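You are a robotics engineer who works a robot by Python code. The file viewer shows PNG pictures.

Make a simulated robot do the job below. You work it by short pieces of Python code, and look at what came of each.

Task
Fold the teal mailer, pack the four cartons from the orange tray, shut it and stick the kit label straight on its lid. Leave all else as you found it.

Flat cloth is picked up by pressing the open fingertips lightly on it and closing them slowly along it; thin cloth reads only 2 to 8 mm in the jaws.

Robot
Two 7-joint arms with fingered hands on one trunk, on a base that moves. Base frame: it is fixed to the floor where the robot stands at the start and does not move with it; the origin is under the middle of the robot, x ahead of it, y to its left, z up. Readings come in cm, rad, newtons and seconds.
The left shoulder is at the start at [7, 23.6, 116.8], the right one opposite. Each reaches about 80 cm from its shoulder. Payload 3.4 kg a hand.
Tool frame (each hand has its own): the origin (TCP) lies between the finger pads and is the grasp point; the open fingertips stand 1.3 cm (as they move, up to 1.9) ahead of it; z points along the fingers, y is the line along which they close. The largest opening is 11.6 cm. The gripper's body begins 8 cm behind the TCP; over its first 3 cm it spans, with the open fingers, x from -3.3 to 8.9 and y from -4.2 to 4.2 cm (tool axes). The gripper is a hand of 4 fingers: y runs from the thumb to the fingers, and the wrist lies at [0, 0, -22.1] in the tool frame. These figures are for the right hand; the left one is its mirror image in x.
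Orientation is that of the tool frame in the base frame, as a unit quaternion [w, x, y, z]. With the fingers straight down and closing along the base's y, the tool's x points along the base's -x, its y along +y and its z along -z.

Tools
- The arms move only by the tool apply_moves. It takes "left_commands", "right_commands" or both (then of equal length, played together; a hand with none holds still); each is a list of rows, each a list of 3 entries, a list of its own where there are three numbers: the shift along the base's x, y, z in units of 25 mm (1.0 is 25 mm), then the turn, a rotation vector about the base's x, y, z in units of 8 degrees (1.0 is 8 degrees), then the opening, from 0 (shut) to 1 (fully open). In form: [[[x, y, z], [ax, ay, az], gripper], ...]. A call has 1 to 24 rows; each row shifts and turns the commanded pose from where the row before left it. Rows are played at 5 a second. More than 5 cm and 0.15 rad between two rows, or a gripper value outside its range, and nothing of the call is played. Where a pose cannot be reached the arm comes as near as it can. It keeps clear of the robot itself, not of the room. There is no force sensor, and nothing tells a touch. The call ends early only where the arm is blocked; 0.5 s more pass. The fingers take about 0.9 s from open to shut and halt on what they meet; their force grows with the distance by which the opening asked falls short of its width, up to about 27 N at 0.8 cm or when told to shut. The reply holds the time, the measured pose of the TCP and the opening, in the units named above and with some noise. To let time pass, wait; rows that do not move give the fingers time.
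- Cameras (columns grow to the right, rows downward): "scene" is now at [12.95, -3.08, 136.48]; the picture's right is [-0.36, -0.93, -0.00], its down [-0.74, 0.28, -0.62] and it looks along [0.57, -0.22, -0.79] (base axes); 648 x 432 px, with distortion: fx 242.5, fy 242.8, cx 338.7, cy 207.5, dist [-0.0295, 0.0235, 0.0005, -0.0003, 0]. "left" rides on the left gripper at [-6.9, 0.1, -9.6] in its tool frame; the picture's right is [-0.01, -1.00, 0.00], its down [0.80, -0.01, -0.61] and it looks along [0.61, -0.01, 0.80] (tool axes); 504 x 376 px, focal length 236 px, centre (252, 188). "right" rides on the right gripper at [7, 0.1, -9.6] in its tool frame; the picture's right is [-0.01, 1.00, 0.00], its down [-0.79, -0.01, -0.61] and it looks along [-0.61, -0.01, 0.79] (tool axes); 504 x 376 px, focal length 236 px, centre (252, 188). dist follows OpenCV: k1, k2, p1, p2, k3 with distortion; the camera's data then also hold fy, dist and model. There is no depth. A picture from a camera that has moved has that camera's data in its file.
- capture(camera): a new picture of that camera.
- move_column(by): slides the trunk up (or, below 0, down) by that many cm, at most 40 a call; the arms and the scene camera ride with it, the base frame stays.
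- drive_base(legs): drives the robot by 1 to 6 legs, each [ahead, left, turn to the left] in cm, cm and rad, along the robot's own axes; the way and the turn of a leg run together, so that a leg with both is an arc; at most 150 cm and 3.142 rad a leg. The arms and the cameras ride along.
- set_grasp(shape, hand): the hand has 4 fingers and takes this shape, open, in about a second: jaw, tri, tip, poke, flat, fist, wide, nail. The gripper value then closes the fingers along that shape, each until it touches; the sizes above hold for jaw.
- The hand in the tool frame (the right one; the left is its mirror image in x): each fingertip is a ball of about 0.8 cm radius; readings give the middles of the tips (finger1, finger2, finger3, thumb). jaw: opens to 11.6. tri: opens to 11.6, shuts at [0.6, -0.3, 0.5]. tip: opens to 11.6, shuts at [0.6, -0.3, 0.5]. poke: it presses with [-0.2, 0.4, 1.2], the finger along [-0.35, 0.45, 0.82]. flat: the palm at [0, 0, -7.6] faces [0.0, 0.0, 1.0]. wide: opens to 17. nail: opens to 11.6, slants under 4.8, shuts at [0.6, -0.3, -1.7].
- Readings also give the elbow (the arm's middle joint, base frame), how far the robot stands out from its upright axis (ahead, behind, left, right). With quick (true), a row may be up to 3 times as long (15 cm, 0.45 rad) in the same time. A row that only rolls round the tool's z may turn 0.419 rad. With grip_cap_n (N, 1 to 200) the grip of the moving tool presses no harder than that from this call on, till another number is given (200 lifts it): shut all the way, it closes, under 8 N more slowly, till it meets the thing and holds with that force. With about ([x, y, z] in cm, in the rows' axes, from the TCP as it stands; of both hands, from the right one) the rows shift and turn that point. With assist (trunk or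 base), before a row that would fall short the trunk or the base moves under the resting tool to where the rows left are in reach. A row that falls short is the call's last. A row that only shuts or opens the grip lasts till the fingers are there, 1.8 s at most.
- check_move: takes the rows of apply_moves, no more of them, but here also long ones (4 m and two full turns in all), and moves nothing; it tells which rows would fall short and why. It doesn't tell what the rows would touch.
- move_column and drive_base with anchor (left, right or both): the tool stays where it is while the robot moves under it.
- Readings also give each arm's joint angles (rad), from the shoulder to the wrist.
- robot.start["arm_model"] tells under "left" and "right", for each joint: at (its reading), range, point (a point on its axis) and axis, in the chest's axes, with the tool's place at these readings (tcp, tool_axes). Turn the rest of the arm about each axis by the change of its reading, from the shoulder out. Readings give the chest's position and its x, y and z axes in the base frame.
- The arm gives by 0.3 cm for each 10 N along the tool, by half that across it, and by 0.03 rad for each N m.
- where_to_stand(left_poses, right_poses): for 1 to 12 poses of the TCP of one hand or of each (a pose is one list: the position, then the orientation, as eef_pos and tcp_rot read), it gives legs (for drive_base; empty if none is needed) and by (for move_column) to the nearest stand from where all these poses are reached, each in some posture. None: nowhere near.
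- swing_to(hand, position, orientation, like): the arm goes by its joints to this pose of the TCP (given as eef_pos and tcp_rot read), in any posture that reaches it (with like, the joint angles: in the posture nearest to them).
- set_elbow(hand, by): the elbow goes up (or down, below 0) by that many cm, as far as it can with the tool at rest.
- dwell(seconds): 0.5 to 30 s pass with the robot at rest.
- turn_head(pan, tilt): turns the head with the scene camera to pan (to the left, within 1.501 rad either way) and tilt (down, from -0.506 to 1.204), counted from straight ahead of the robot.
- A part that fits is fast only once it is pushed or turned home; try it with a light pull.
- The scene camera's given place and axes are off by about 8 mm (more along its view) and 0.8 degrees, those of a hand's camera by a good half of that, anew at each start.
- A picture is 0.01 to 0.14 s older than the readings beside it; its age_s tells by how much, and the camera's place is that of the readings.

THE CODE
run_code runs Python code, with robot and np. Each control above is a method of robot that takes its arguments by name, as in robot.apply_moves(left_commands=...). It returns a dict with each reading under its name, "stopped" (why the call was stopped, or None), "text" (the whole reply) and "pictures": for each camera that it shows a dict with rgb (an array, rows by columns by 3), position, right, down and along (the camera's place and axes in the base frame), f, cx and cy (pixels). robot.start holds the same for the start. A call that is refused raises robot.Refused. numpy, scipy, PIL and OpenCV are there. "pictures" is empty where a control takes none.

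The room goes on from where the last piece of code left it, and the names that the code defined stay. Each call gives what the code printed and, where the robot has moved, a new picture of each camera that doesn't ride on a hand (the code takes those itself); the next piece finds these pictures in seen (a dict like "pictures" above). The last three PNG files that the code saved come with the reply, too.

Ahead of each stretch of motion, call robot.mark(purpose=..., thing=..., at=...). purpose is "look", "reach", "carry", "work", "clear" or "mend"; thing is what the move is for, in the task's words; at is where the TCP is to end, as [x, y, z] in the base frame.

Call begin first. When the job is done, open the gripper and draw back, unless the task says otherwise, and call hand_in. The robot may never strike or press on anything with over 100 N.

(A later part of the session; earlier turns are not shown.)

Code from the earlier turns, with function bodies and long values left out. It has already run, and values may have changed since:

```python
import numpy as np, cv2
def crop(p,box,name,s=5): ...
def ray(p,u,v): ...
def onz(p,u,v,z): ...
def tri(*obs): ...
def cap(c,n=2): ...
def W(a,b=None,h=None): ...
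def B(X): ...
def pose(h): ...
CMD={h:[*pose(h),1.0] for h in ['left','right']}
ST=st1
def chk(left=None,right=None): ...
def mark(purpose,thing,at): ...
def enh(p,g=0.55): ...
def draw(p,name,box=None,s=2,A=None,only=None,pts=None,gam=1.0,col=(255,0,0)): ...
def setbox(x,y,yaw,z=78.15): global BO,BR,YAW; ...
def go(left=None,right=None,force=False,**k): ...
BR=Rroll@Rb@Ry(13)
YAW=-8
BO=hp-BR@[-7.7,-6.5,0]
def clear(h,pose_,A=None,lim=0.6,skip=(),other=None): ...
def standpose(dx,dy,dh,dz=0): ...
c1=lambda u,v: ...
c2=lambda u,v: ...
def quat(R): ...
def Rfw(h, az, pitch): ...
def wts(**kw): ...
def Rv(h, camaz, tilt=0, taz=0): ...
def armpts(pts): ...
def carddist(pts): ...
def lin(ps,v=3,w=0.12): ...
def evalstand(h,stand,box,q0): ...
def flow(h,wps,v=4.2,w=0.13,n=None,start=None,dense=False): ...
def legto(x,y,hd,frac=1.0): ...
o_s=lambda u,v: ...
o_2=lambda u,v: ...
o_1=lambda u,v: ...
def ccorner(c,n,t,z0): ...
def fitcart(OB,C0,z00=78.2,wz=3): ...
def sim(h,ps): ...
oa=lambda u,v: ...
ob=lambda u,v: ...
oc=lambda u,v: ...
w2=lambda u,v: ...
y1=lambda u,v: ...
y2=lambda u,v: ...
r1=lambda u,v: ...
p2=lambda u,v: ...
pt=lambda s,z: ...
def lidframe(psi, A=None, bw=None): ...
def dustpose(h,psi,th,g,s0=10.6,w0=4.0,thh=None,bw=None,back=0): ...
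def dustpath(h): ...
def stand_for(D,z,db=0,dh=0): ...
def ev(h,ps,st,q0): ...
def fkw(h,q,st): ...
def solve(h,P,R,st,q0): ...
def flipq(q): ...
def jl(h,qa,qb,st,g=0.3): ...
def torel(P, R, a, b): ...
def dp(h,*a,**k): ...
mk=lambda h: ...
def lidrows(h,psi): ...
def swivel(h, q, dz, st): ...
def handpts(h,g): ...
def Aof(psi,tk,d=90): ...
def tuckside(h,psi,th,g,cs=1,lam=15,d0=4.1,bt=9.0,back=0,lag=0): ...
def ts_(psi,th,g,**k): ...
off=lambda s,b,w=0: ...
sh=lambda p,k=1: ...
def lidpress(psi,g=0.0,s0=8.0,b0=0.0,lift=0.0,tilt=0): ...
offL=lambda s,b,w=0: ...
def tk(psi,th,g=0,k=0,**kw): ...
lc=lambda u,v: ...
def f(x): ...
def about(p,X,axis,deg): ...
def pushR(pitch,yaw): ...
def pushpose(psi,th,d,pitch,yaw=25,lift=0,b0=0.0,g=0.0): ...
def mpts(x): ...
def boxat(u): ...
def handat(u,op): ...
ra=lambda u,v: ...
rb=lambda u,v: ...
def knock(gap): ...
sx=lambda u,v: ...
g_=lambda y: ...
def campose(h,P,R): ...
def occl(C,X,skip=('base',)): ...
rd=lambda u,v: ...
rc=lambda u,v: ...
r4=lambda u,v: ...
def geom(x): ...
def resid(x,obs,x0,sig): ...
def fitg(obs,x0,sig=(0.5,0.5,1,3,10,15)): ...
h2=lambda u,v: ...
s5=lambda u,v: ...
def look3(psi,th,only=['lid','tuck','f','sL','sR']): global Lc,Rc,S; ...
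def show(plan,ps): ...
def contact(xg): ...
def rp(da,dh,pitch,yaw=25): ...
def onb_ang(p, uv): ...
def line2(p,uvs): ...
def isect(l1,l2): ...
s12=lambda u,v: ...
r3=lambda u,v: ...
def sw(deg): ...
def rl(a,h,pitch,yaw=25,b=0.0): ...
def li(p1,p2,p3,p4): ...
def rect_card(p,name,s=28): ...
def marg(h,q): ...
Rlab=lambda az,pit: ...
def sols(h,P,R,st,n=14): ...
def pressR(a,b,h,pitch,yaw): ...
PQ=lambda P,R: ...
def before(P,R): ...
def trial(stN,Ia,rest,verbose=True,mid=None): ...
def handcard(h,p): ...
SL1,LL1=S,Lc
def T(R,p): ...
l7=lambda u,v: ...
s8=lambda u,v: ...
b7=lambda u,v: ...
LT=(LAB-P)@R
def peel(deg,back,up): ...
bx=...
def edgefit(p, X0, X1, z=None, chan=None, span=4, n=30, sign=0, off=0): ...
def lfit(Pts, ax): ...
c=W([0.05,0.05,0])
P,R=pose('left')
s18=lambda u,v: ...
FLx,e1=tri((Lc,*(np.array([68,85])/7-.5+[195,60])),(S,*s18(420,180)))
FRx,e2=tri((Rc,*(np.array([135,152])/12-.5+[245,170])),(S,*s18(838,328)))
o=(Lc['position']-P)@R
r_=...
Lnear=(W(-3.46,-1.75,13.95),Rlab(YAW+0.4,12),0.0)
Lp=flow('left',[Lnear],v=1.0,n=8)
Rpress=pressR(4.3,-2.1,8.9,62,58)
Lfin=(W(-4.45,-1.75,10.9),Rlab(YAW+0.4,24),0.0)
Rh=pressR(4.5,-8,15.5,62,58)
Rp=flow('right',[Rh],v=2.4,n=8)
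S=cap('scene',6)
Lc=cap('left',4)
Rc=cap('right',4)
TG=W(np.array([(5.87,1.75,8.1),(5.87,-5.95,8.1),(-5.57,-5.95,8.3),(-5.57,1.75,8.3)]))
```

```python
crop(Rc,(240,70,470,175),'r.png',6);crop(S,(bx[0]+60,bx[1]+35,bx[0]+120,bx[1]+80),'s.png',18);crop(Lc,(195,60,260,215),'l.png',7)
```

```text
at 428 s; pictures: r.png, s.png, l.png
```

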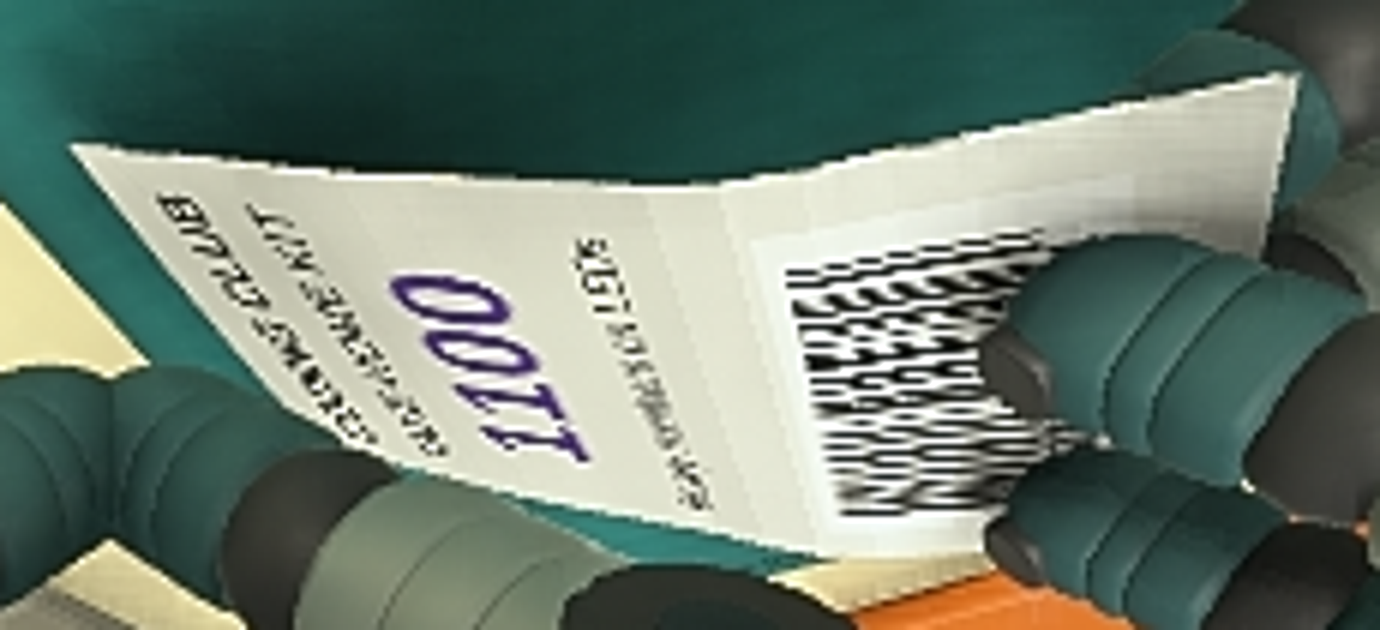

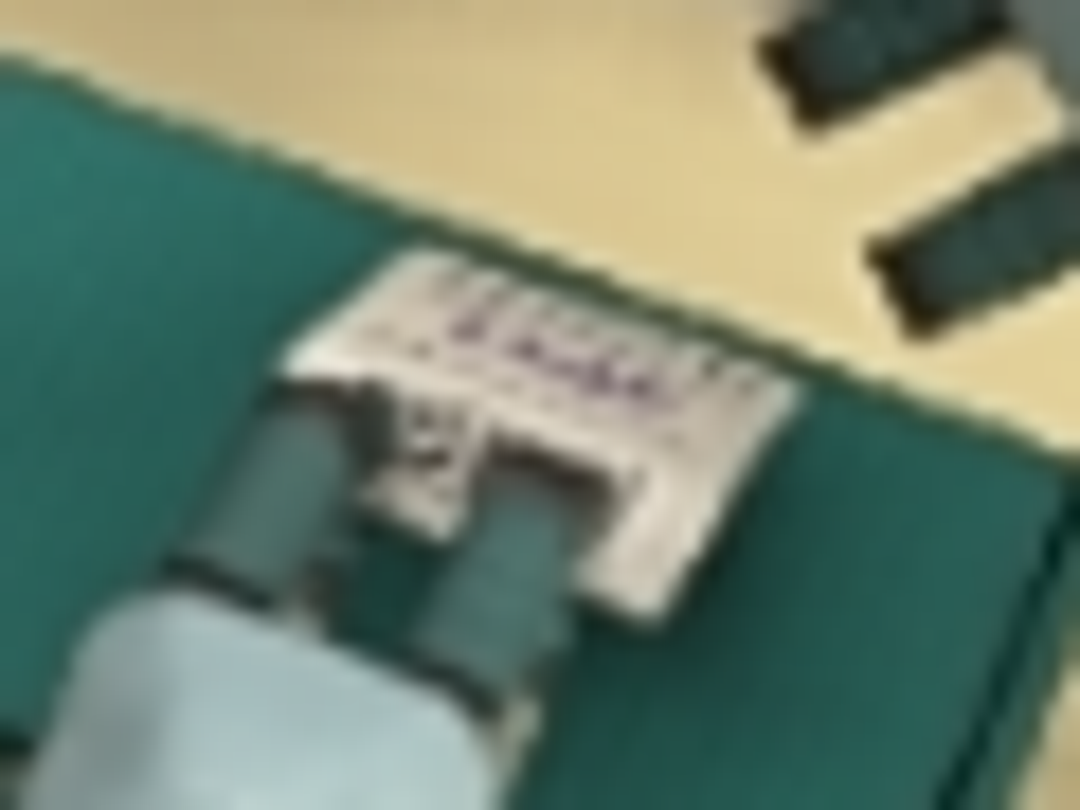

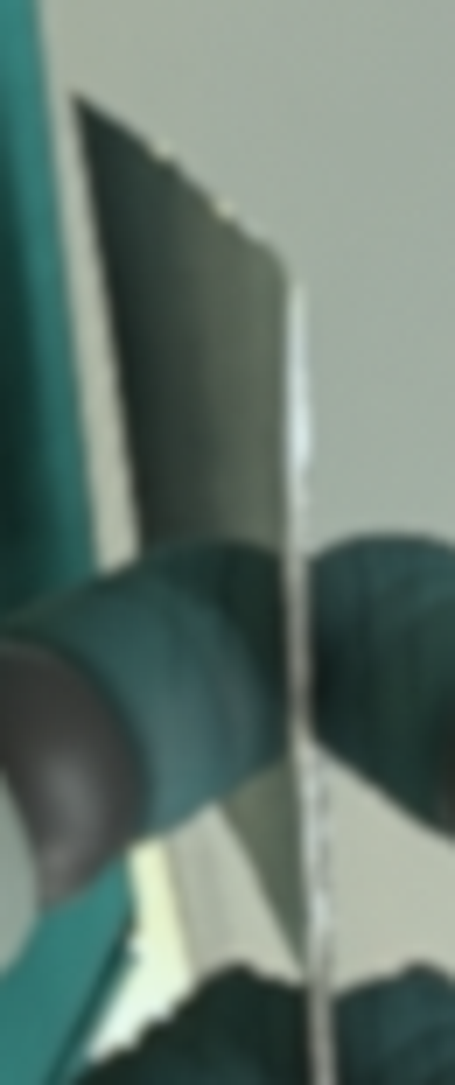

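```python
r6=lambda u,v:np.array([u,v])/6-.5+[240,70]
l7=lambda u,v:np.array([u,v])/7-.5+[195,60]
for nm,o in [('FR',((Rc,*r6(66,142)),(S,*s18(812,392)))),('NR',((Rc,*r6(1302,70)),(S,*s18(660,632)))),('FL',((Lc,*l7(72,90)),(S,*s18(412,245))))]:
    X,e=tri(*o);print(nm,B(X).round(2),e)
for h_ in (8.9,9.2):
    pts=np.array([B(onz(Rc,*r6(u,v),BO[2]+h_)) for u,v in [(66,142),(278,402)]]);print('right cam far edge',h_,pts.round(2).tolist(),-np.degrees(np.arctan((pts[1,0]-pts[0,0])/(pts[1,1]-pts[0,1]))).round(2))
print('right cam far edge fit',lfit(edgefit(Rc,onz(Rc,*r6(85,165),BO[2]+9.1),onz(Rc,*r6(265,386),BO[2]+9.1),span=3),1))
print('right cam lid back',lfit(edgefit(Rc,W(7.95,-10.5,7.85),W(7.95,-2,7.85),span=4),1))
print('scene far edge',lfit(edgefit(S,onz(S,*s18(440,255),BO[2]+9.1),onz(S,*s18(780,380),BO[2]+9.1),span=1.3),1))
print('scene lid back',lfit(edgefit(S,W(7.95,-11,7.85),W(7.95,11,7.85),span=1.3),1))
# right edge of the near strip in the right camera lies in the hand's plane
P,R=pose('left');o=(Rc['position']-P)@R
for uv in [(1302,70),(1000,130),(800,173),(1270,240)]:
    r_=ray(Rc,*r6(*uv))@R;x=o-r_*o[1]/r_[1];print(x.round(2),B(P+R@x).round(2))
```

```text
FR [ 6.09 -6.17  9.01] [array([ 0.3, -0.8]), array([ 0. , -0.2])]
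NR [-4.17 -5.89 13.87] [array([ 1.6, -2.6]), array([-0.1, -0.3])]
FL [6.14 1.75 8.83] [array([-0.2,  0.4]), array([-0.1, -0.1])]
right cam far edge 8.9 [[6.2, -6.03, 8.9], [6.23, 0.01, 8.9]] -0.25
right cam far edge 9.2 [[6.05, -6.27, 9.2], [6.07, -0.37, 9.2]] -0.25
right cam far edge fit (np.float64(6.12), np.float64(0.18), np.float64(0.01), 29)
right cam lid back (np.float64(8.04), np.float64(-0.01), np.float64(0.005), 30)
scene far edge (np.float64(6.0), np.float64(0.89), np.float64(0.019), 26)
scene lid back (np.float64(7.89), np.float64(-0.1), np.float64(0.031), 29)
[ 4.23  0.   -0.73] [-4.06 -5.96 14.03]
[4.34 0.   1.05] [-2.32 -6.05 13.67]
[4.38 0.   2.43] [-0.97 -6.08 13.39]
[ 2.25  0.   -0.71] [-4.06 -3.98 14.02]
at 428 s; pictures: none, as the robot has not moved
```

```python
az=YAW+0.4
lp_=lambda a,h,al,g=0.0:(W(a,-1.67,h),Rlab(az,al),g)
Lp=[lp_(-3.66,13.65,12),lp_(-3.72,13.25,12),lp_(-3.76,12.85,13),lp_(-3.92,12.3,16),lp_(-4.15,11.75,20),lp_(-4.28,11.35,24.5),lp_(-4.25,11.2,28),lp_(-4.22,11.15,29)]
Rh2=pressR(4.0,-2.3,11.8,62,58)
Rp=flow('right',[pressR(4.3,-4.5,14.5,62,58),Rh2],v=1.5,n=8)
print([clear('left',l,Aof(89,90),lim=1.0,other=r_)[:1] for l,r_ in zip(Lp,Rp)])
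mark('carry','kit label',Lp[-1][0])
r=go(left=Lp,right=Rp)
S=cap('scene',6);Lc=cap('left',4);Rc=cap('right',4)
draw(S,'s.png',bx,7,A=Aof(89,90),only=['lid'],pts=TG);draw(Lc,'l.png',s=2,A=Aof(89,90),only=['lid'],pts=TG);draw(Rc,'r.png',s=2,A=Aof(89,90),only=['lid'],pts=TG)
```

```text
[[], [], [(0.92, 'fino+', 'tuck')], [(0.79, 'fino+', 'tuck')], [(0.64, 'fino+', 'tuck')], [(0.59, 'fino+', 'tuck')], [(0.63, 'finc+', 'tuck')], [(0.63, 'finc+', 'tuck')]]
t 430.0 chest [ 23.24 -22.61 128.93]
left box [-4.08 -1.55 11.09] err [ 0.16  0.09 -0.06] [ 0.1 -0.2  0.2] w 0.02 q [ 0.8   0.18 -1.51  1.29 -0.29 -0.8  -1.68] elb [ 46.   6. 110.]
   tips(box) [[-4.0, 0.31, 10.3], [-4.11, -3.51, 10.37], [-3.55, -3.45, 11.4], [-3.39, 0.37, 11.33]]
right box [ 4.8 -1.2 13. ] err [-0.03 -0.16 -0.07] [-0.1 -0.   0. ] w 0.0 q [ 1.02  0.29 -1.11  0.9   1.06 -0.97 -1.72] elb [ 56. -48. 116.]
   tips(box) [[3.49, -2.22, 11.76], [5.31, 0.65, 13.52], [6.04, 0.17, 13.58], [4.26, -2.66, 11.79]]
at 430 s; pictures: scene, s.png, l.png, r.png
```

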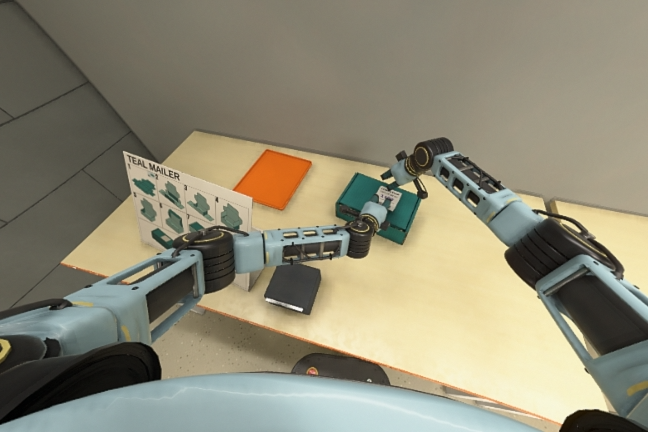

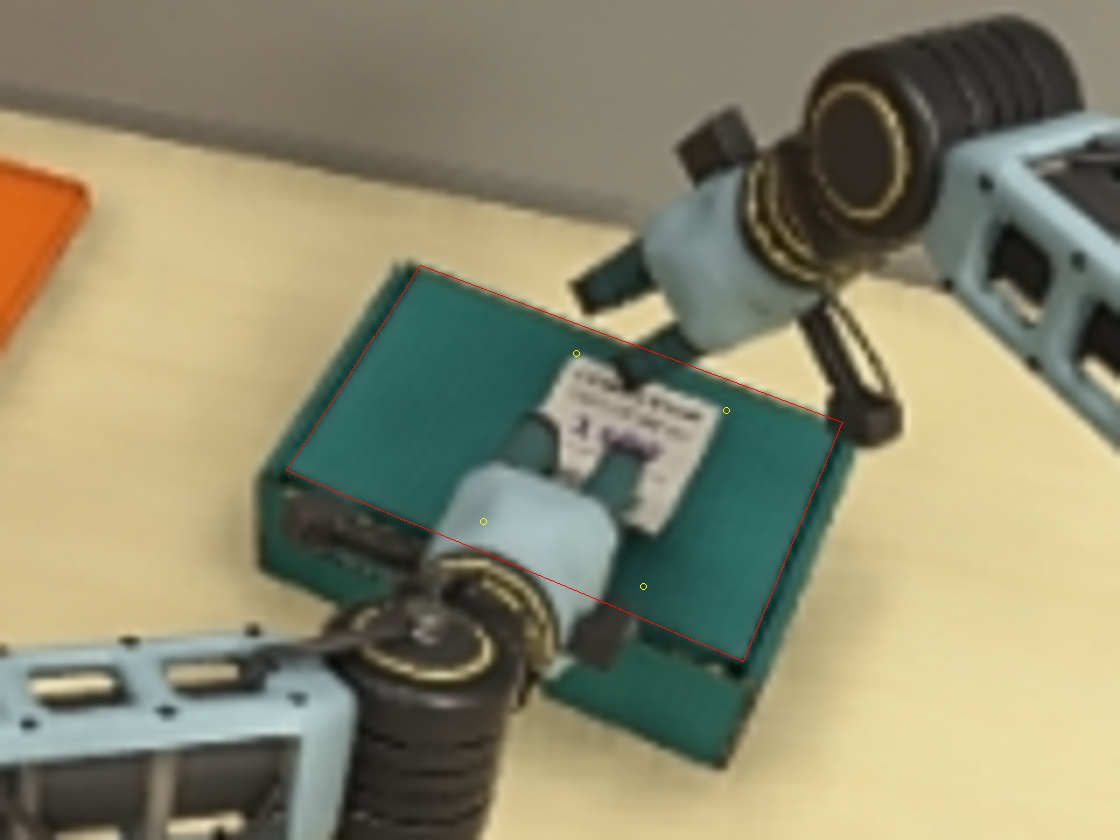

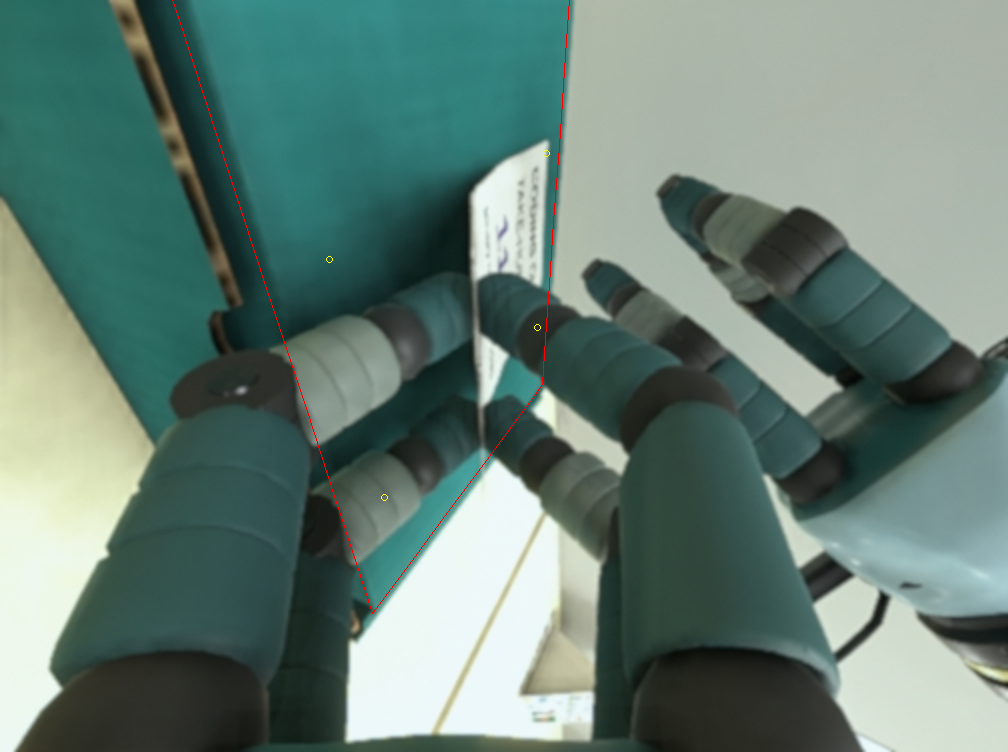

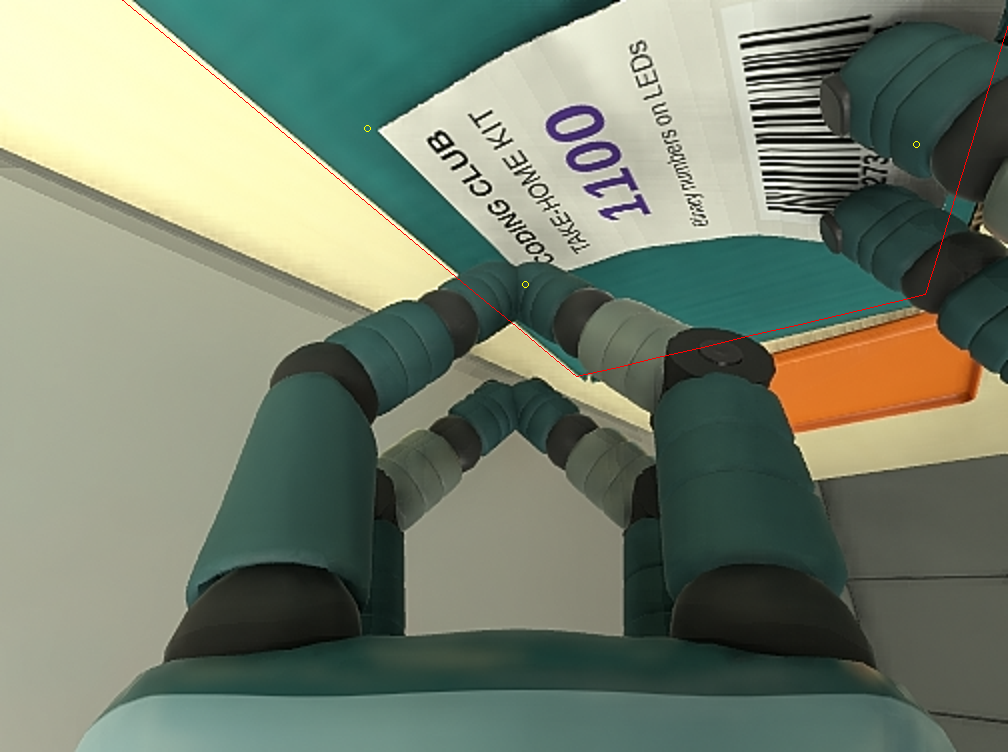

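```python
z_=BO[2]+8.05
print('right far edge',lfit(edgefit(Rc,onz(Rc,*h2(390,141),z_),onz(Rc,*h2(505,255),z_),span=3),1))
print('right lid back',lfit(edgefit(Rc,W(7.95,-8,7.85),W(7.95,-2,7.85),span=5),1))
print('right side edge (far strip)',lfit(edgefit(Rc,onz(Rc,*h2(390,123),z_),onz(Rc,*h2(490,64),z_),span=3),0))
print('FR',B(onz(Rc,*h2(378,130),z_)).round(2),'FL scene',B(onz(S,*(np.array([571,351])/7-.5+bx[:2]),z_)).round(2),'FR scene',B(onz(S,*(np.array([722,408])/7-.5+bx[:2]),z_)).round(2))
print('left cam far edge',lfit(edgefit(Lc,onz(Lc,*h2(548,150),z_),onz(Lc,*h2(543,280),z_),span=2.5),1),'lid back',lfit(edgefit(Lc,W(7.95,-4,7.85),W(7.95,8,7.85),span=2.5),1))
NRs=tri((S,*(np.array([657,537])/7-.5+bx[:2])),(Lc,*h2(486,510)))
print(B(NRs[0]).round(2),NRs[1]);P,R=pose('left');print(B(P+R@[4.23,0,-0.73]).round(2))
```

```text
right far edge (np.float64(5.69), np.float64(0.55), np.float64(0.005), 30)
right lid back (np.float64(7.78), np.float64(0.05), np.float64(0.004), 30)
right side edge (far strip) (np.float64(-5.54), np.float64(-2.14), np.float64(0.008), 30)
FR [ 5.72 -5.77  8.05] FL scene [5.95 2.05 8.05] FR scene [ 5.94 -5.7   8.05]
Traceback (most recent call last):
  File "code298", line 6, in <module>
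    print('left cam far edge',lfit(edgefit(Lc,onz(Lc,*h2(548,150),z_),onz(Lc,*h2(543,280),z_),span=2.5),1),'lid back',lfit(edgefit(Lc,W(7.95,-4,7.85),W(7.95,8,7.85),span=2.5),1))
                                                                                                                      ~~~~^^^^^^^^^^^^^^^^^^^^^^^^^^^^^^^^^^^^^^^^^^^^^^^^^^^^^^^
  File "code290", line 16, in lfit
    c=np.polyfit(x[m],y[m],1);r=y-np.polyval(c,x);m=np.abs(r)<max(2.0*r[m].std(),0.02)
numpy.linalg.LinAlgError: SVD did not converge in Linear Least Squares
at 430 s; pictures: none, as the robot has not moved
```

```python
Rp=[pressR(4.0,-1.85,h_,62,58) for h_ in (10.9,9.9,9.3,9.0,8.85,8.8)]
mark('work','kit label',Rp[-1][0])
r=go(right=Rp)
print(ST['right_tips'])
S=cap('scene',6);Lc=cap('left',4);Rc=cap('right',4)
draw(Lc,'l.png',s=2,A=Aof(89,90),only=['lid'],pts=TG);draw(Rc,'r.png',s=2,A=Aof(89,90),only=['lid'],pts=TG)
```

```text
t 431.3 chest [ 23.05 -22.69 129.  ]
left box [-4.11 -1.55 11.12] err [ 0.14  0.09 -0.03] [ 0.1 -0.3  0.2] w 0.02 q [ 0.8   0.17 -1.51  1.28 -0.29 -0.8  -1.68] elb [ 46.   6. 110.]
   tips(box) [[-4.03, 0.3, 10.33], [-4.14, -3.52, 10.4], [-3.58, -3.46, 11.42], [-3.42, 0.37, 11.36]]
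right box [ 4.93 -0.75 10.45] err [ 0.1  -0.18  0.39] [ 0.  -0.   0.1] w 0.0 q [ 1.    0.22 -1.1   0.76  1.07 -0.9  -1.79] elb [ 57. -46. 116.]
   tips(box) [[3.61, -1.76, 9.21], [5.43, 1.11, 10.97], [6.17, 0.62, 11.03], [4.39, -2.2, 9.24]]
[[ 1.95  0.58  0.36]
 [-1.87  0.55  0.4 ]
 [-1.88 -0.33  0.34]
 [ 1.91 -0.31  0.35]]
at 431 s; pictures: scene, l.png, r.png
```

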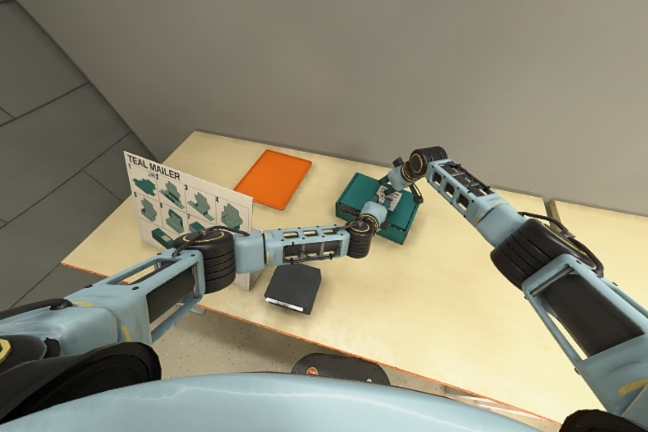

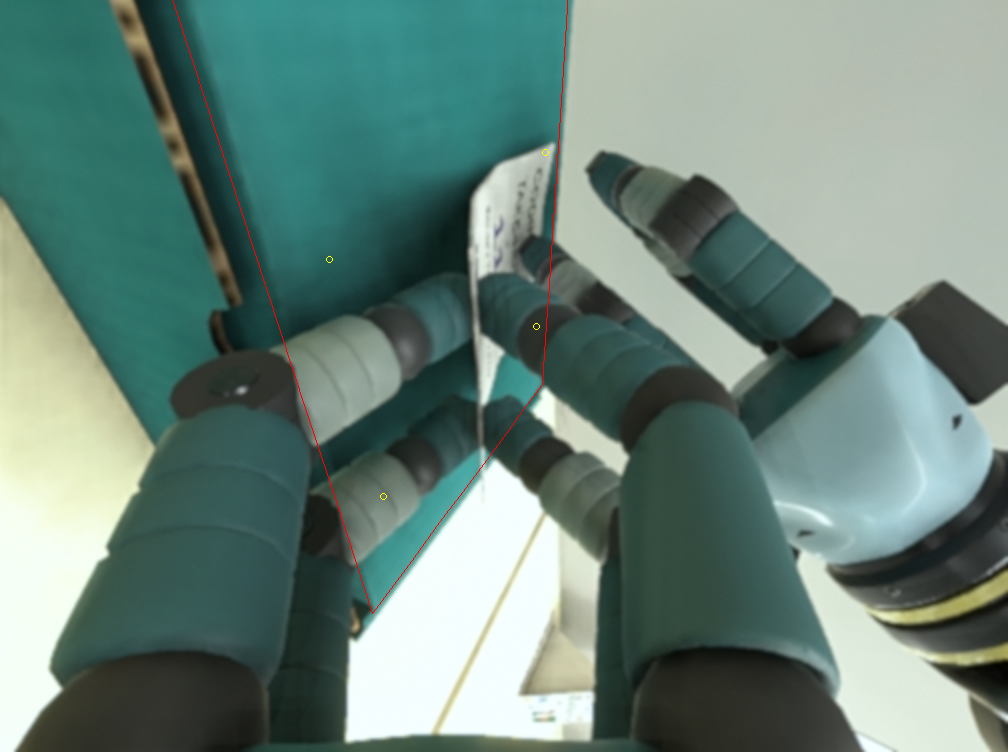

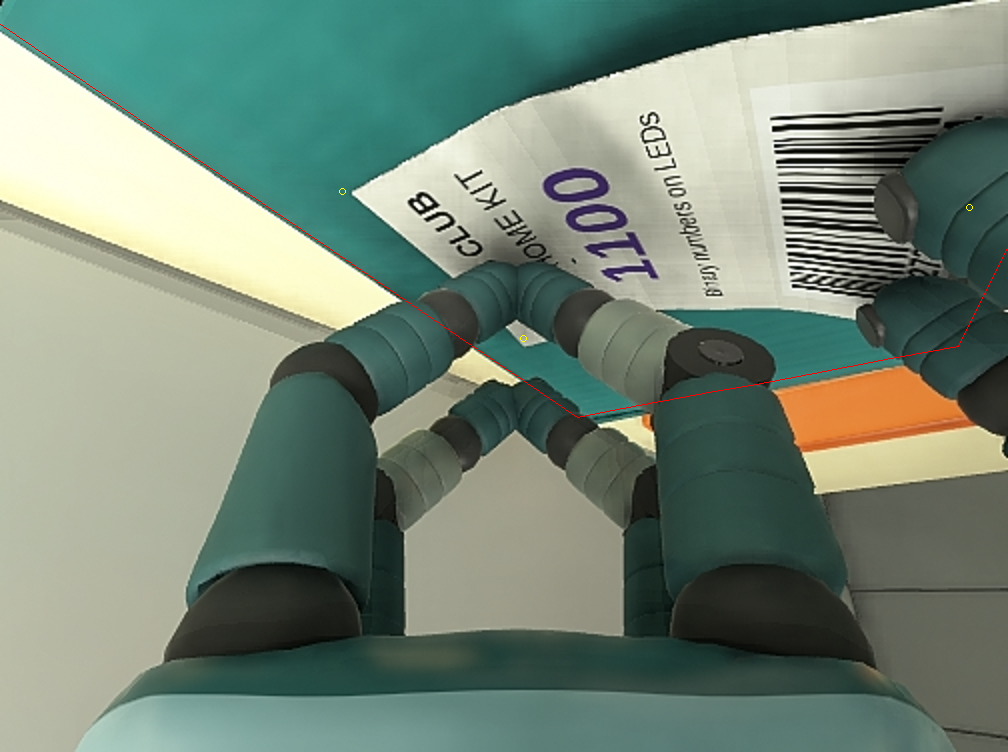

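```python
P0,R0=CMD['left'][0].copy(),CMD['left'][1]
up=np.array([0,0,1.]);bk=-R0[:,2]
Lp=[(P0+up*0.2,R0,0.04),(P0+up*0.35,R0,0.07),(P0+up*0.35,R0,0.07),(P0+up*0.3+bk*0.6,R0,0.07),(P0+up*0.1+bk*1.6,R0,0.08),(P0+bk*2.8,R0,0.08),(P0+bk*3.8,R0,0.08),(P0+bk*4.3,R0,0.08)]
print([clear('left',l,Aof(89,90),lim=1.0)[:1] for l in Lp])
mark('clear','kit label',Lp[-1][0])
r=go(left=Lp,grip_cap_n=200)
S=cap('scene',6);Lc=cap('left',4);Rc=cap('right',4)
draw(S,'s.png',bx,7,A=Aof(89,90),only=['lid'],pts=TG);draw(Lc,'l.png',s=2,A=Aof(89,90),only=['lid'],pts=TG);draw(Rc,'r.png',s=2,A=Aof(89,90),only=['lid'],pts=TG)
```

```text
[[(0.72, 'fino+', 'tuck')], [(0.79, 'fino+', 'tuck')], [(0.79, 'fino+', 'tuck')], [], [], [], [], []]
t 433.5 chest [ 23.08 -22.7  128.99]
left box [-8.   -1.66 13.29] err [-0.01  0.04  0.06] [ 0.  -0.1  0.1] w 0.98 q [ 0.78  0.3  -1.52  1.54 -0.28 -0.93 -1.71] elb [ 45.   9. 110.]
   tips(box) [[-8.35, 0.25, 11.87], [-8.21, -3.55, 12.06], [-7.12, -3.58, 14.13], [-6.98, 0.19, 14.26]]
right box [ 5.01 -0.8  10.23] err [ 0.17 -0.26  0.17] [-0.1 -0.   0. ] w 0.0 q [ 1.    0.22 -1.1   0.75  1.07 -0.9  -1.79] elb [ 56. -46. 116.]
   tips(box) [[3.7, -1.81, 9.0], [5.52, 1.05, 10.75], [6.25, 0.57, 10.81], [4.47, -2.26, 9.03]]
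at 433 s; pictures: scene, s.png, l.png, r.png
```

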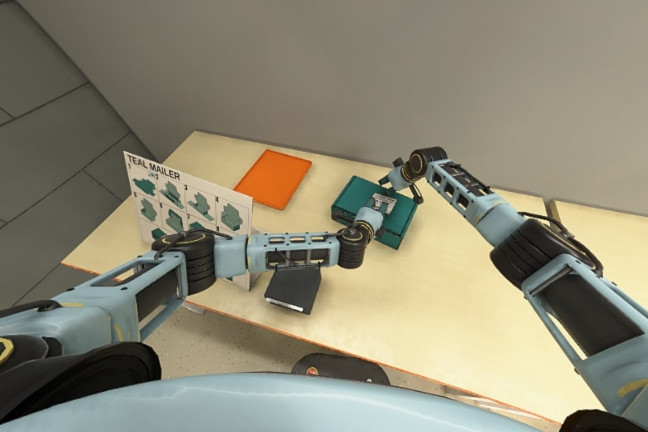

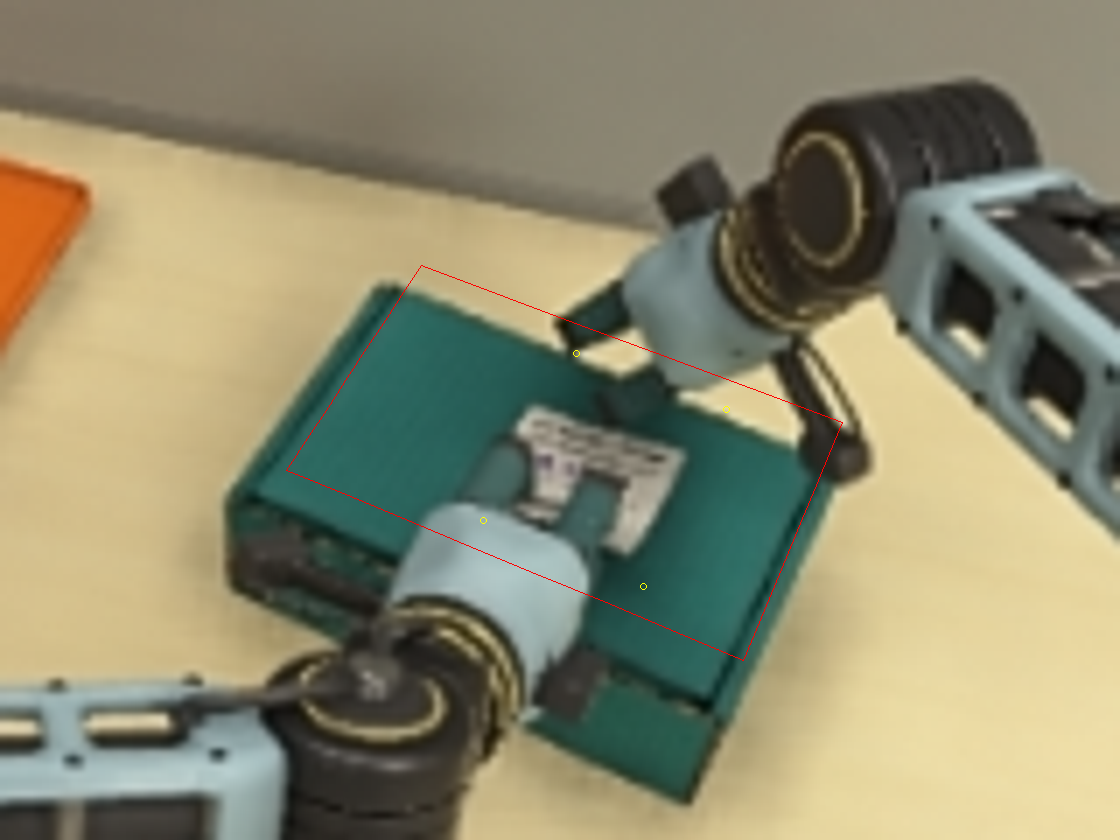

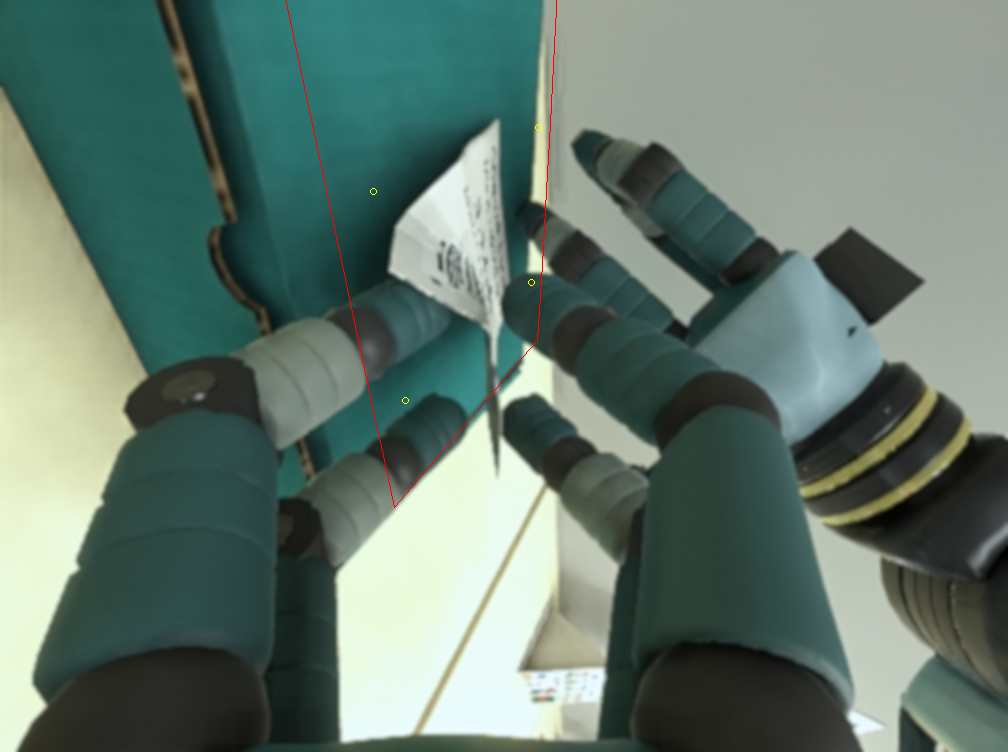

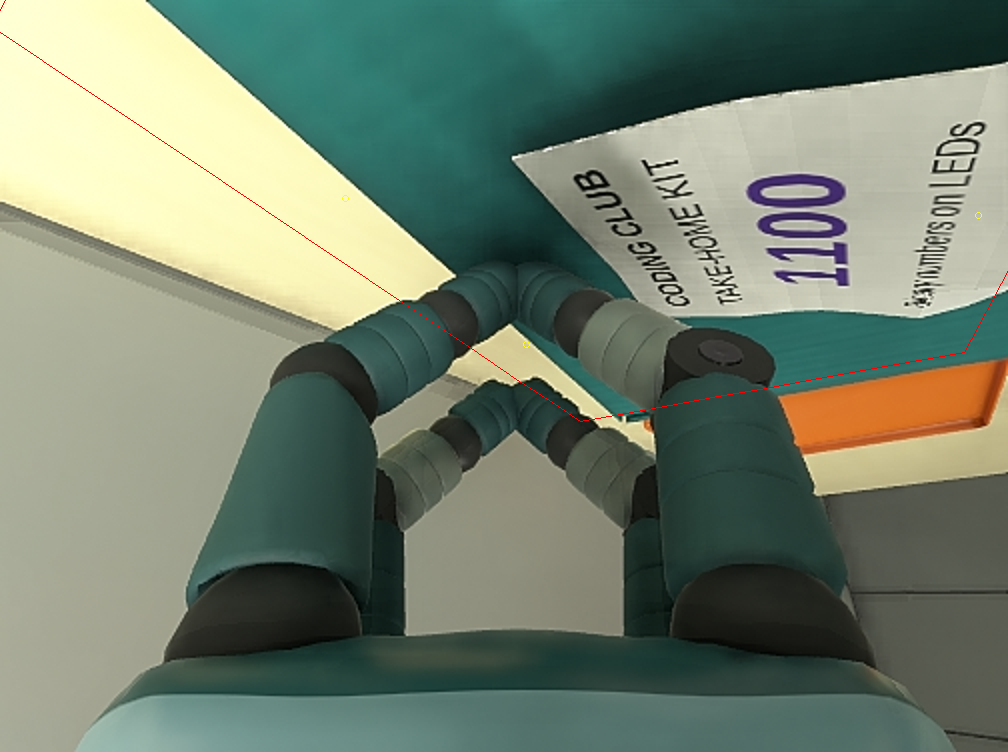

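```python
crop(enh(Lc,0.75),(170,50,300,250),'l.png',6);crop(enh(Rc,0.8),(230,10,504,190),'r.png',4);crop(S,(bx[0]+55,bx[1]+45,bx[0]+115,bx[1]+95),'s.png',18)
print(ST['left_tips'],ST['left_w'])
```

```text
[[-1.91  1.4   0.4 ]
 [ 1.89  1.18  0.4 ]
 [ 1.93 -1.16  0.35]
 [-1.84 -1.35  0.44]] 0.98
at 433 s; pictures: l.png, r.png, s.png
```

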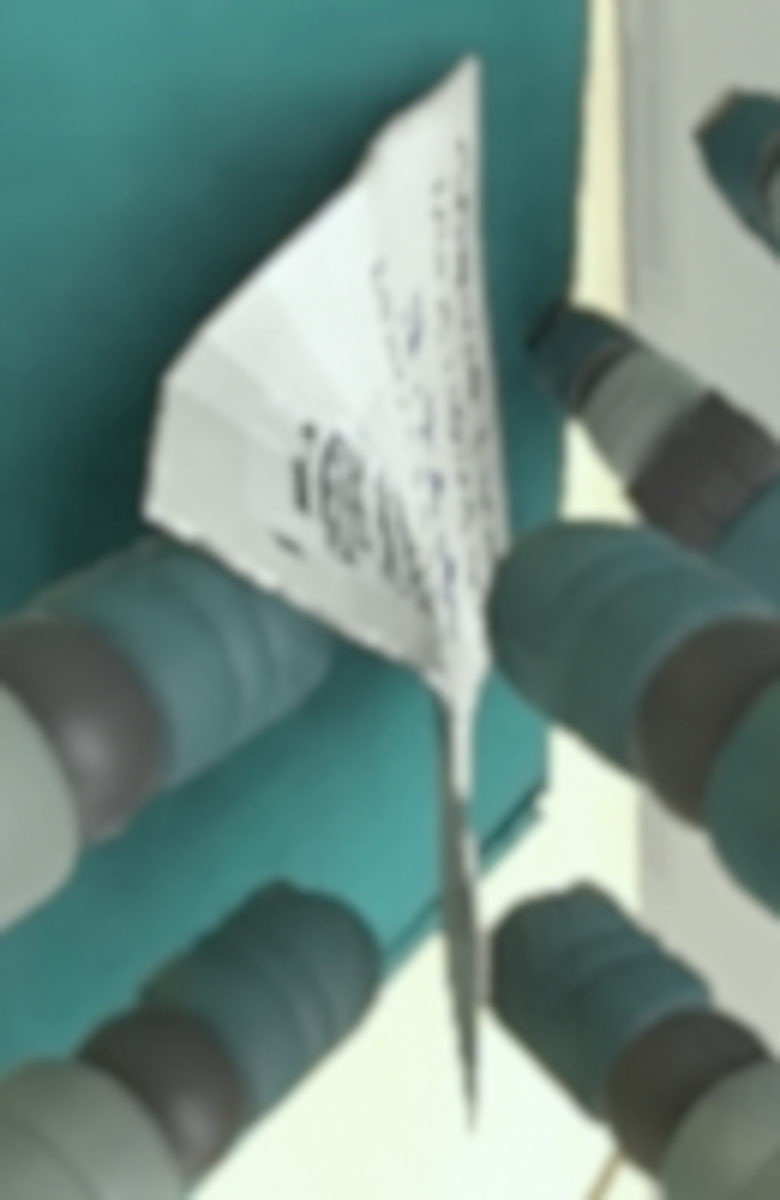

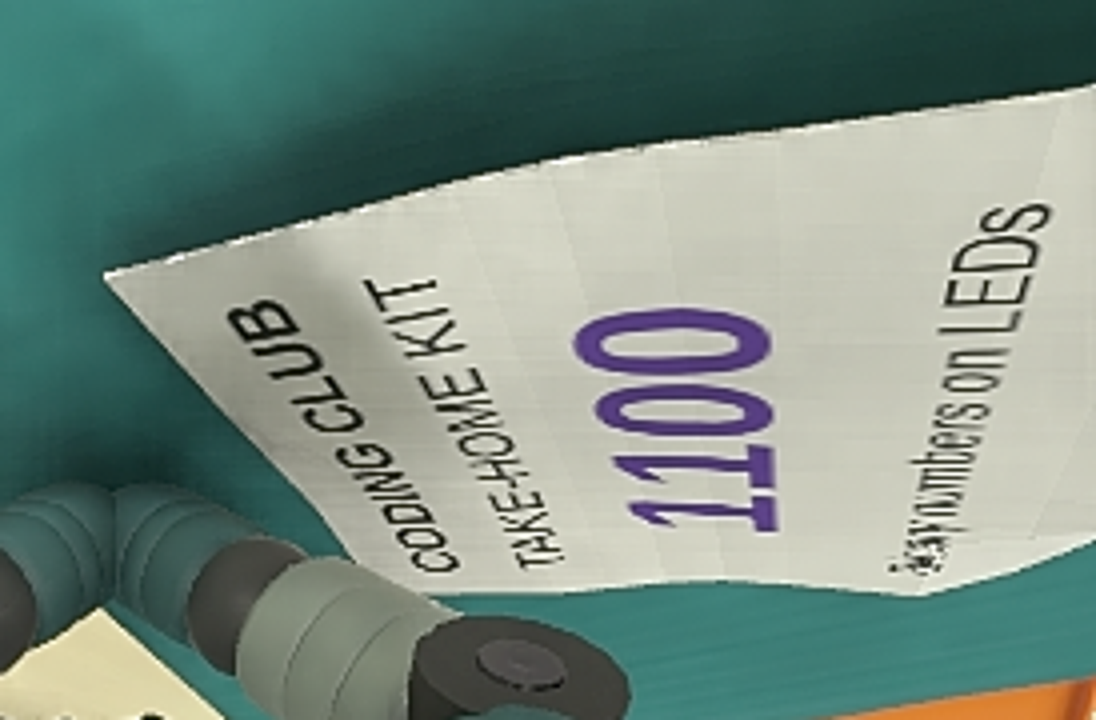

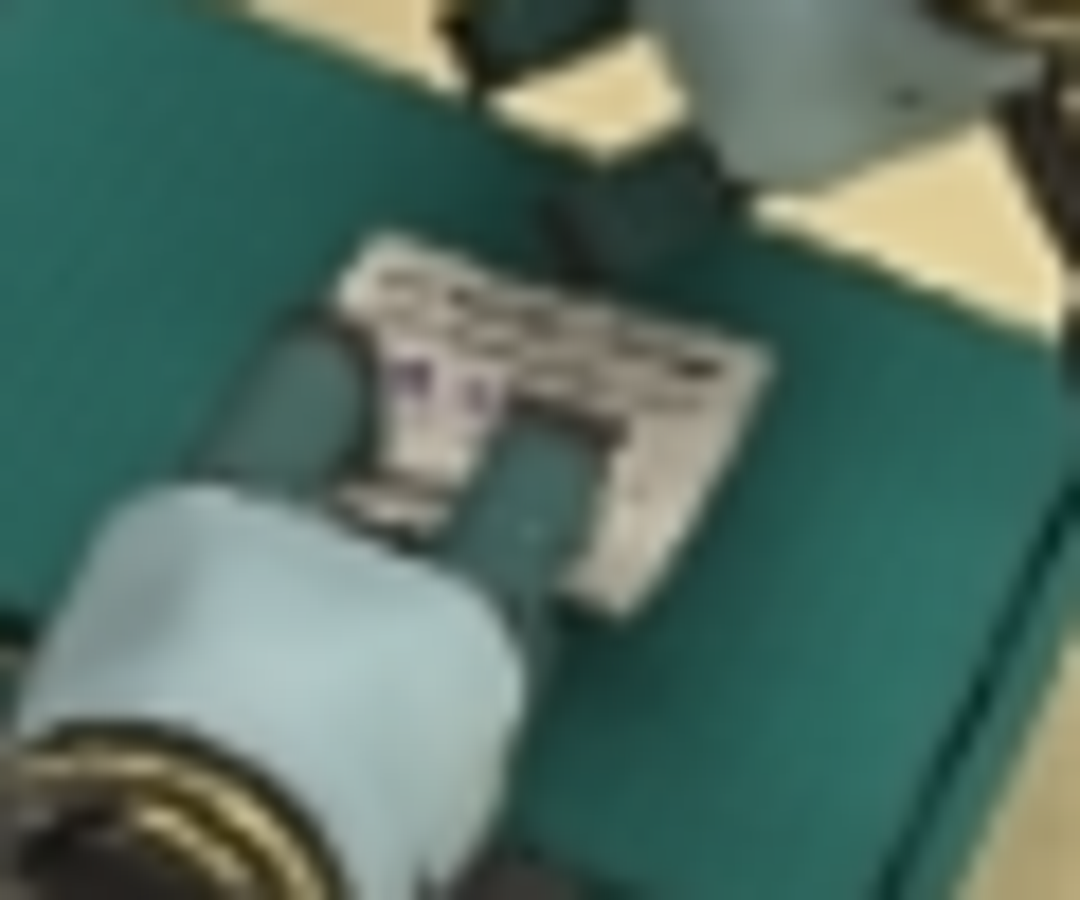

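```python
def boxscene(S,da=0,db=0):
    o=np.array([da,db,0]);f=lambda *v:W(np.array(v)+o)
    out={}
    for nm,a,b,ax_ in [('back',f(7.95,2,7.85),f(7.95,11,7.85),1),('frontbot',f(-7.8,-11.5,-0.2),f(-7.8,-5,-0.2),1),('left',f(-7,12.2,8.1),f(7,12.2,8.1),0),('right',f(-7,-12.2,8.1),f(5,-12.2,8.1),0)]:
        out[nm]=lfit(edgefit(S,a,b,span=3),ax_)
    print(out)
boxscene(S,-2.3)
print('right cam back',lfit(edgefit(Rc,onz(Rc,*h2(190,12),BO[2]+7.85),onz(Rc,*h2(440,258),BO[2]+7.85),span=4),1))
l6=lambda u,v:np.array([u,v])/6-.5+[170,50];r4=lambda u,v:np.array([u,v])/4-.5+[230,10];s18=lambda u,v:np.array([u,v])/18-.5+[bx[0]+55,bx[1]+45]
P,R=pose('left')
for nm,o in [('FR',((Rc,*r4(103,273)),(S,*s18(776,352)))),('FL',((Lc,*l6(476,52)),(S,*s18(385,230)))),('NR',((Lc,*l6(472,1135)),(S,*s18(620,624)))),('kinkL',((Lc,*l6(375,140)),(Rc,*r4(720,580)))),('kinkL2',((Lc,*l6(200,335)),(Rc,*r4(925,597))))]:
    X,e=tri(*o);print(nm,B(X).round(2),((X-P)@R).round(2),e)
```

```text
{'back': (np.float64(5.79), np.float64(-1.8), np.float64(0.028), 24), 'frontbot': (np.float64(-10.0), np.float64(-1.13), np.float64(0.014), 24), 'left': (np.float64(12.54), np.float64(-1.74), np.float64(0.01), 25), 'right': (np.float64(-11.87), np.float64(-1.75), np.float64(0.009), 27)}
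right cam back (np.float64(6.18), np.float64(-6.1), np.float64(0.085), 29)
FR [ 2.23 -5.16  8.45] [ 3.58 -0.7  11.27] [array([-0.5,  1.4]), array([0. , 0.2])]
FL [2.17 2.5  7.96] [-4.07 -0.27 11.52] [array([-1.2,  1.8]), array([-0.2, -0.4])]
NR [-8.03 -5.14 13.52] [ 3.48 -0.18 -0.16] [array([-2.3,  1.4]), array([ 0. , -0.6])]
kinkL [-2.31  2.44  9.29] [-4.05  0.73  6.95] [array([-0.7,  0.4]), array([-0.4,  1. ])]
kinkL2 [-4.66  1.64  9.73] [-3.27  1.49  4.67] [array([13.6, -8.4]), array([ 15. , -19.3])]
at 433 s; pictures: none, as the robot has not moved
```

```python
c=W([-2.15,0.35,0]);setbox(c[0],c[1],YAW-1.65);print(BO,YAW)
P,R=pose('left');o=(Lc['position']-P)@R
def onx(uv,x):
    r_=ray(Lc,*l6(*uv))@R;return (o+r_*(x-o[0])/r_[0]).round(2)
for nm,uv in [('NL',(143,515)),('edge1',(290,595)),('kink',(440,690)),('L1',(165,380)),('L2',(200,335)),('L3',(355,178)),('L4',(380,130)),('FL',(476,52))]:
    print(nm,[onx(uv,x).tolist() for x in (-4,-3.5,-3,-2,-1,0)])
pts=P+ST['left_tips']@R.T
draw(Lc,'l.png',(170,50,300,250),6,only=[],pts=pts,gam=0.75)
boxscene(S)
```

```text
[ 83.49963484 -21.45974212  78.15      ] -16.00209015207709
NL [[-4.0, 1.45, -2.0], [-3.5, 1.72, -0.93], [-3.0, 2.0, 0.15], [-2.0, 2.55, 2.3], [-1.0, 3.1, 4.44], [-0.0, 3.66, 6.59]]
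edge1 [[-4.0, 0.54, -2.93], [-3.5, 0.68, -1.99], [-3.0, 0.82, -1.05], [-2.0, 1.1, 0.82], [-1.0, 1.39, 2.69], [0.0, 1.67, 4.57]]
kink [[-4.0, -0.24, -3.83], [-3.5, -0.21, -3.03], [-3.0, -0.18, -2.22], [-2.0, -0.12, -0.61], [-1.0, -0.07, 1.0], [0.0, -0.01, 2.61]]
L1 [[-4.0, 1.69, 0.09], [-3.5, 2.01, 1.48], [-3.0, 2.32, 2.86], [-2.0, 2.94, 5.62], [-1.0, 3.57, 8.38], [0.0, 4.19, 11.14]]
L2 [[-4.0, 1.6, 1.0], [-3.5, 1.9, 2.52], [-3.0, 2.2, 4.03], [-2.0, 2.8, 7.06], [-1.0, 3.4, 10.09], [0.0, 3.99, 13.12]]
L3 [[-4.0, 0.81, 5.65], [-3.5, 0.99, 7.84], [-3.0, 1.18, 10.04], [-2.0, 1.54, 14.44], [-1.0, 1.91, 18.83], [0.0, 2.27, 23.22]]
L4 [[-4.0, 0.69, 7.82], [-3.5, 0.85, 10.33], [-3.0, 1.02, 12.85], [-2.0, 1.34, 17.88], [-1.0, 1.67, 22.91], [0.0, 2.0, 27.94]]
FL [[-4.0, -0.36, 12.78], [-3.5, -0.35, 16.03], [-3.0, -0.34, 19.27], [-2.0, -0.32, 25.76], [-1.0, -0.3, 32.25], [0.0, -0.27, 38.74]]
{'back': (np.float64(7.95), np.float64(-0.19), np.float64(0.031), 25), 'frontbot': (np.float64(-7.83), np.float64(0.43), np.float64(0.014), 25), 'left': (np.float64(12.25), np.float64(-0.07), np.float64(0.01), 25), 'right': (np.float64(-12.15), np.float64(-0.04), np.float64(0.011), 30)}
at 433 s; pictures: l.png
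```

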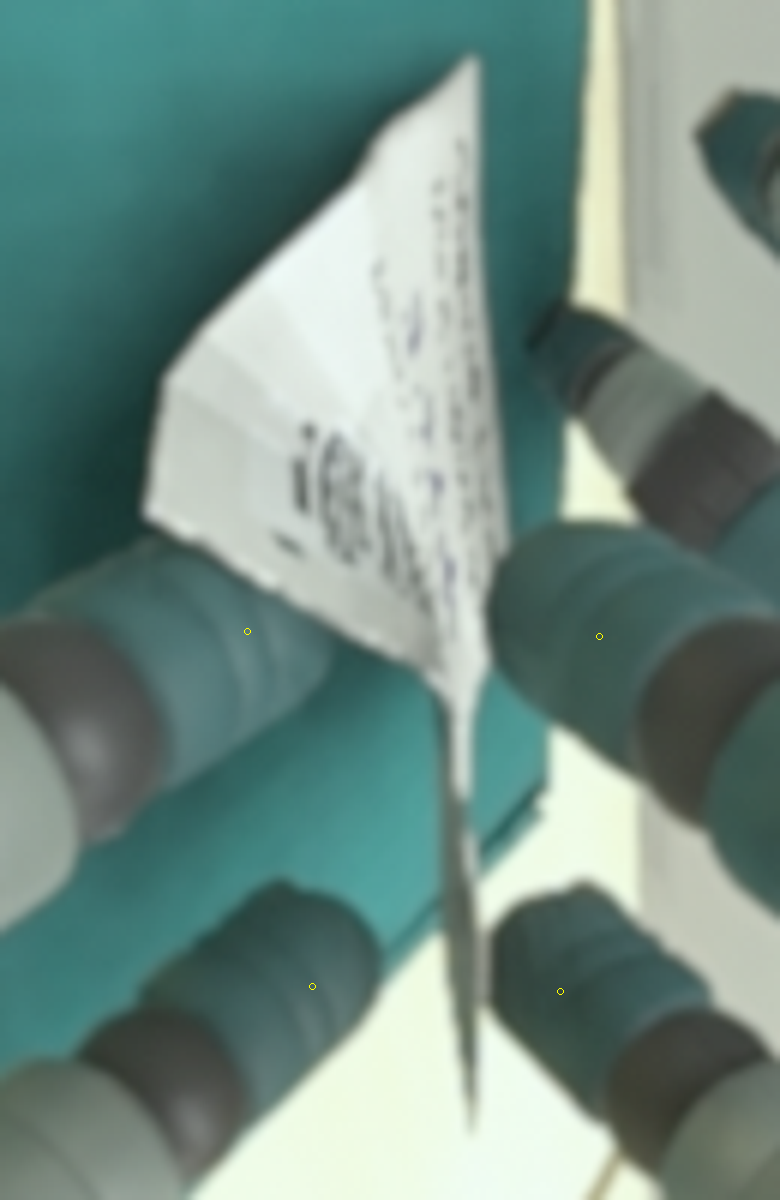

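```python
P0,R0=CMD['left'][0].copy(),CMD['left'][1]
Rr=CMD['right'];Rup=(Rr[0]+BR@np.array([0.5,-2.5,4.5]),Rr[1],0.0)
mark('mend','kit label',P0)
r=go(left=[(P0,R0,0.04),(P0,R0,0.0),(P0,R0,0.0),(P0,R0,0.0),(P0,R0,0.0)],right=flow('right',[(Rr[0]+[0,0,1.5],Rr[1],0.0),Rup],n=5),grip_cap_n=7)
print(ST['left_tips'],ST['left_w'])
TG=W(np.array([(5.87,1.75,8.1),(5.87,-5.95,8.1),(-5.57,-5.95,8.3),(-5.57,1.75,8.3)]))
def look4():
    global S,Lc,Rc
    S=cap('scene',6);Lc=cap('left',4);Rc=cap('right',4)
    draw(S,'s.png',bx,7,A=Aof(89,90),only=['lid'],pts=TG);draw(Lc,'l.png',s=2,A=Aof(89,90),only=['lid'],pts=TG);draw(Rc,'r.png',s=2,A=Aof(89,90),only=['lid'],pts=TG)
look4()
```

```text
t 435.0 chest [ 23.23 -22.75 128.86]
left box [-5.6  -2.02 13.08] err [ 0.21  0.14 -0.16] [ 0.1 -0.1  0.1] w 0.7 q [ 0.78  0.29 -1.52  1.54 -0.28 -0.93 -1.71] elb [ 45.   9. 110.]
   tips(box) [[-5.75, -0.09, 12.21], [-5.6, -3.85, 12.27], [-4.94, -3.9, 13.5], [-5.07, -0.13, 13.49]]
right box [ 7.64 -3.26 14.57] err [ 0.17 -0.06  0.01] [ 0.  -0.2 -0. ] w 0.0 q [ 1.01  0.37 -1.08  1.    1.06 -1.01 -1.72] elb [ 56. -50. 116.]
   tips(box) [[6.33, -4.17, 13.28], [7.97, -1.34, 15.11], [8.94, -1.94, 15.14], [7.21, -4.75, 13.24]]
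[[-1.93  0.8   0.36]
 [ 1.83  0.74  0.33]
 [ 1.9  -0.66  0.31]
 [-1.87 -0.65  0.33]] 0.7
at 435 s; pictures: scene, s.png, l.png, r.png
```

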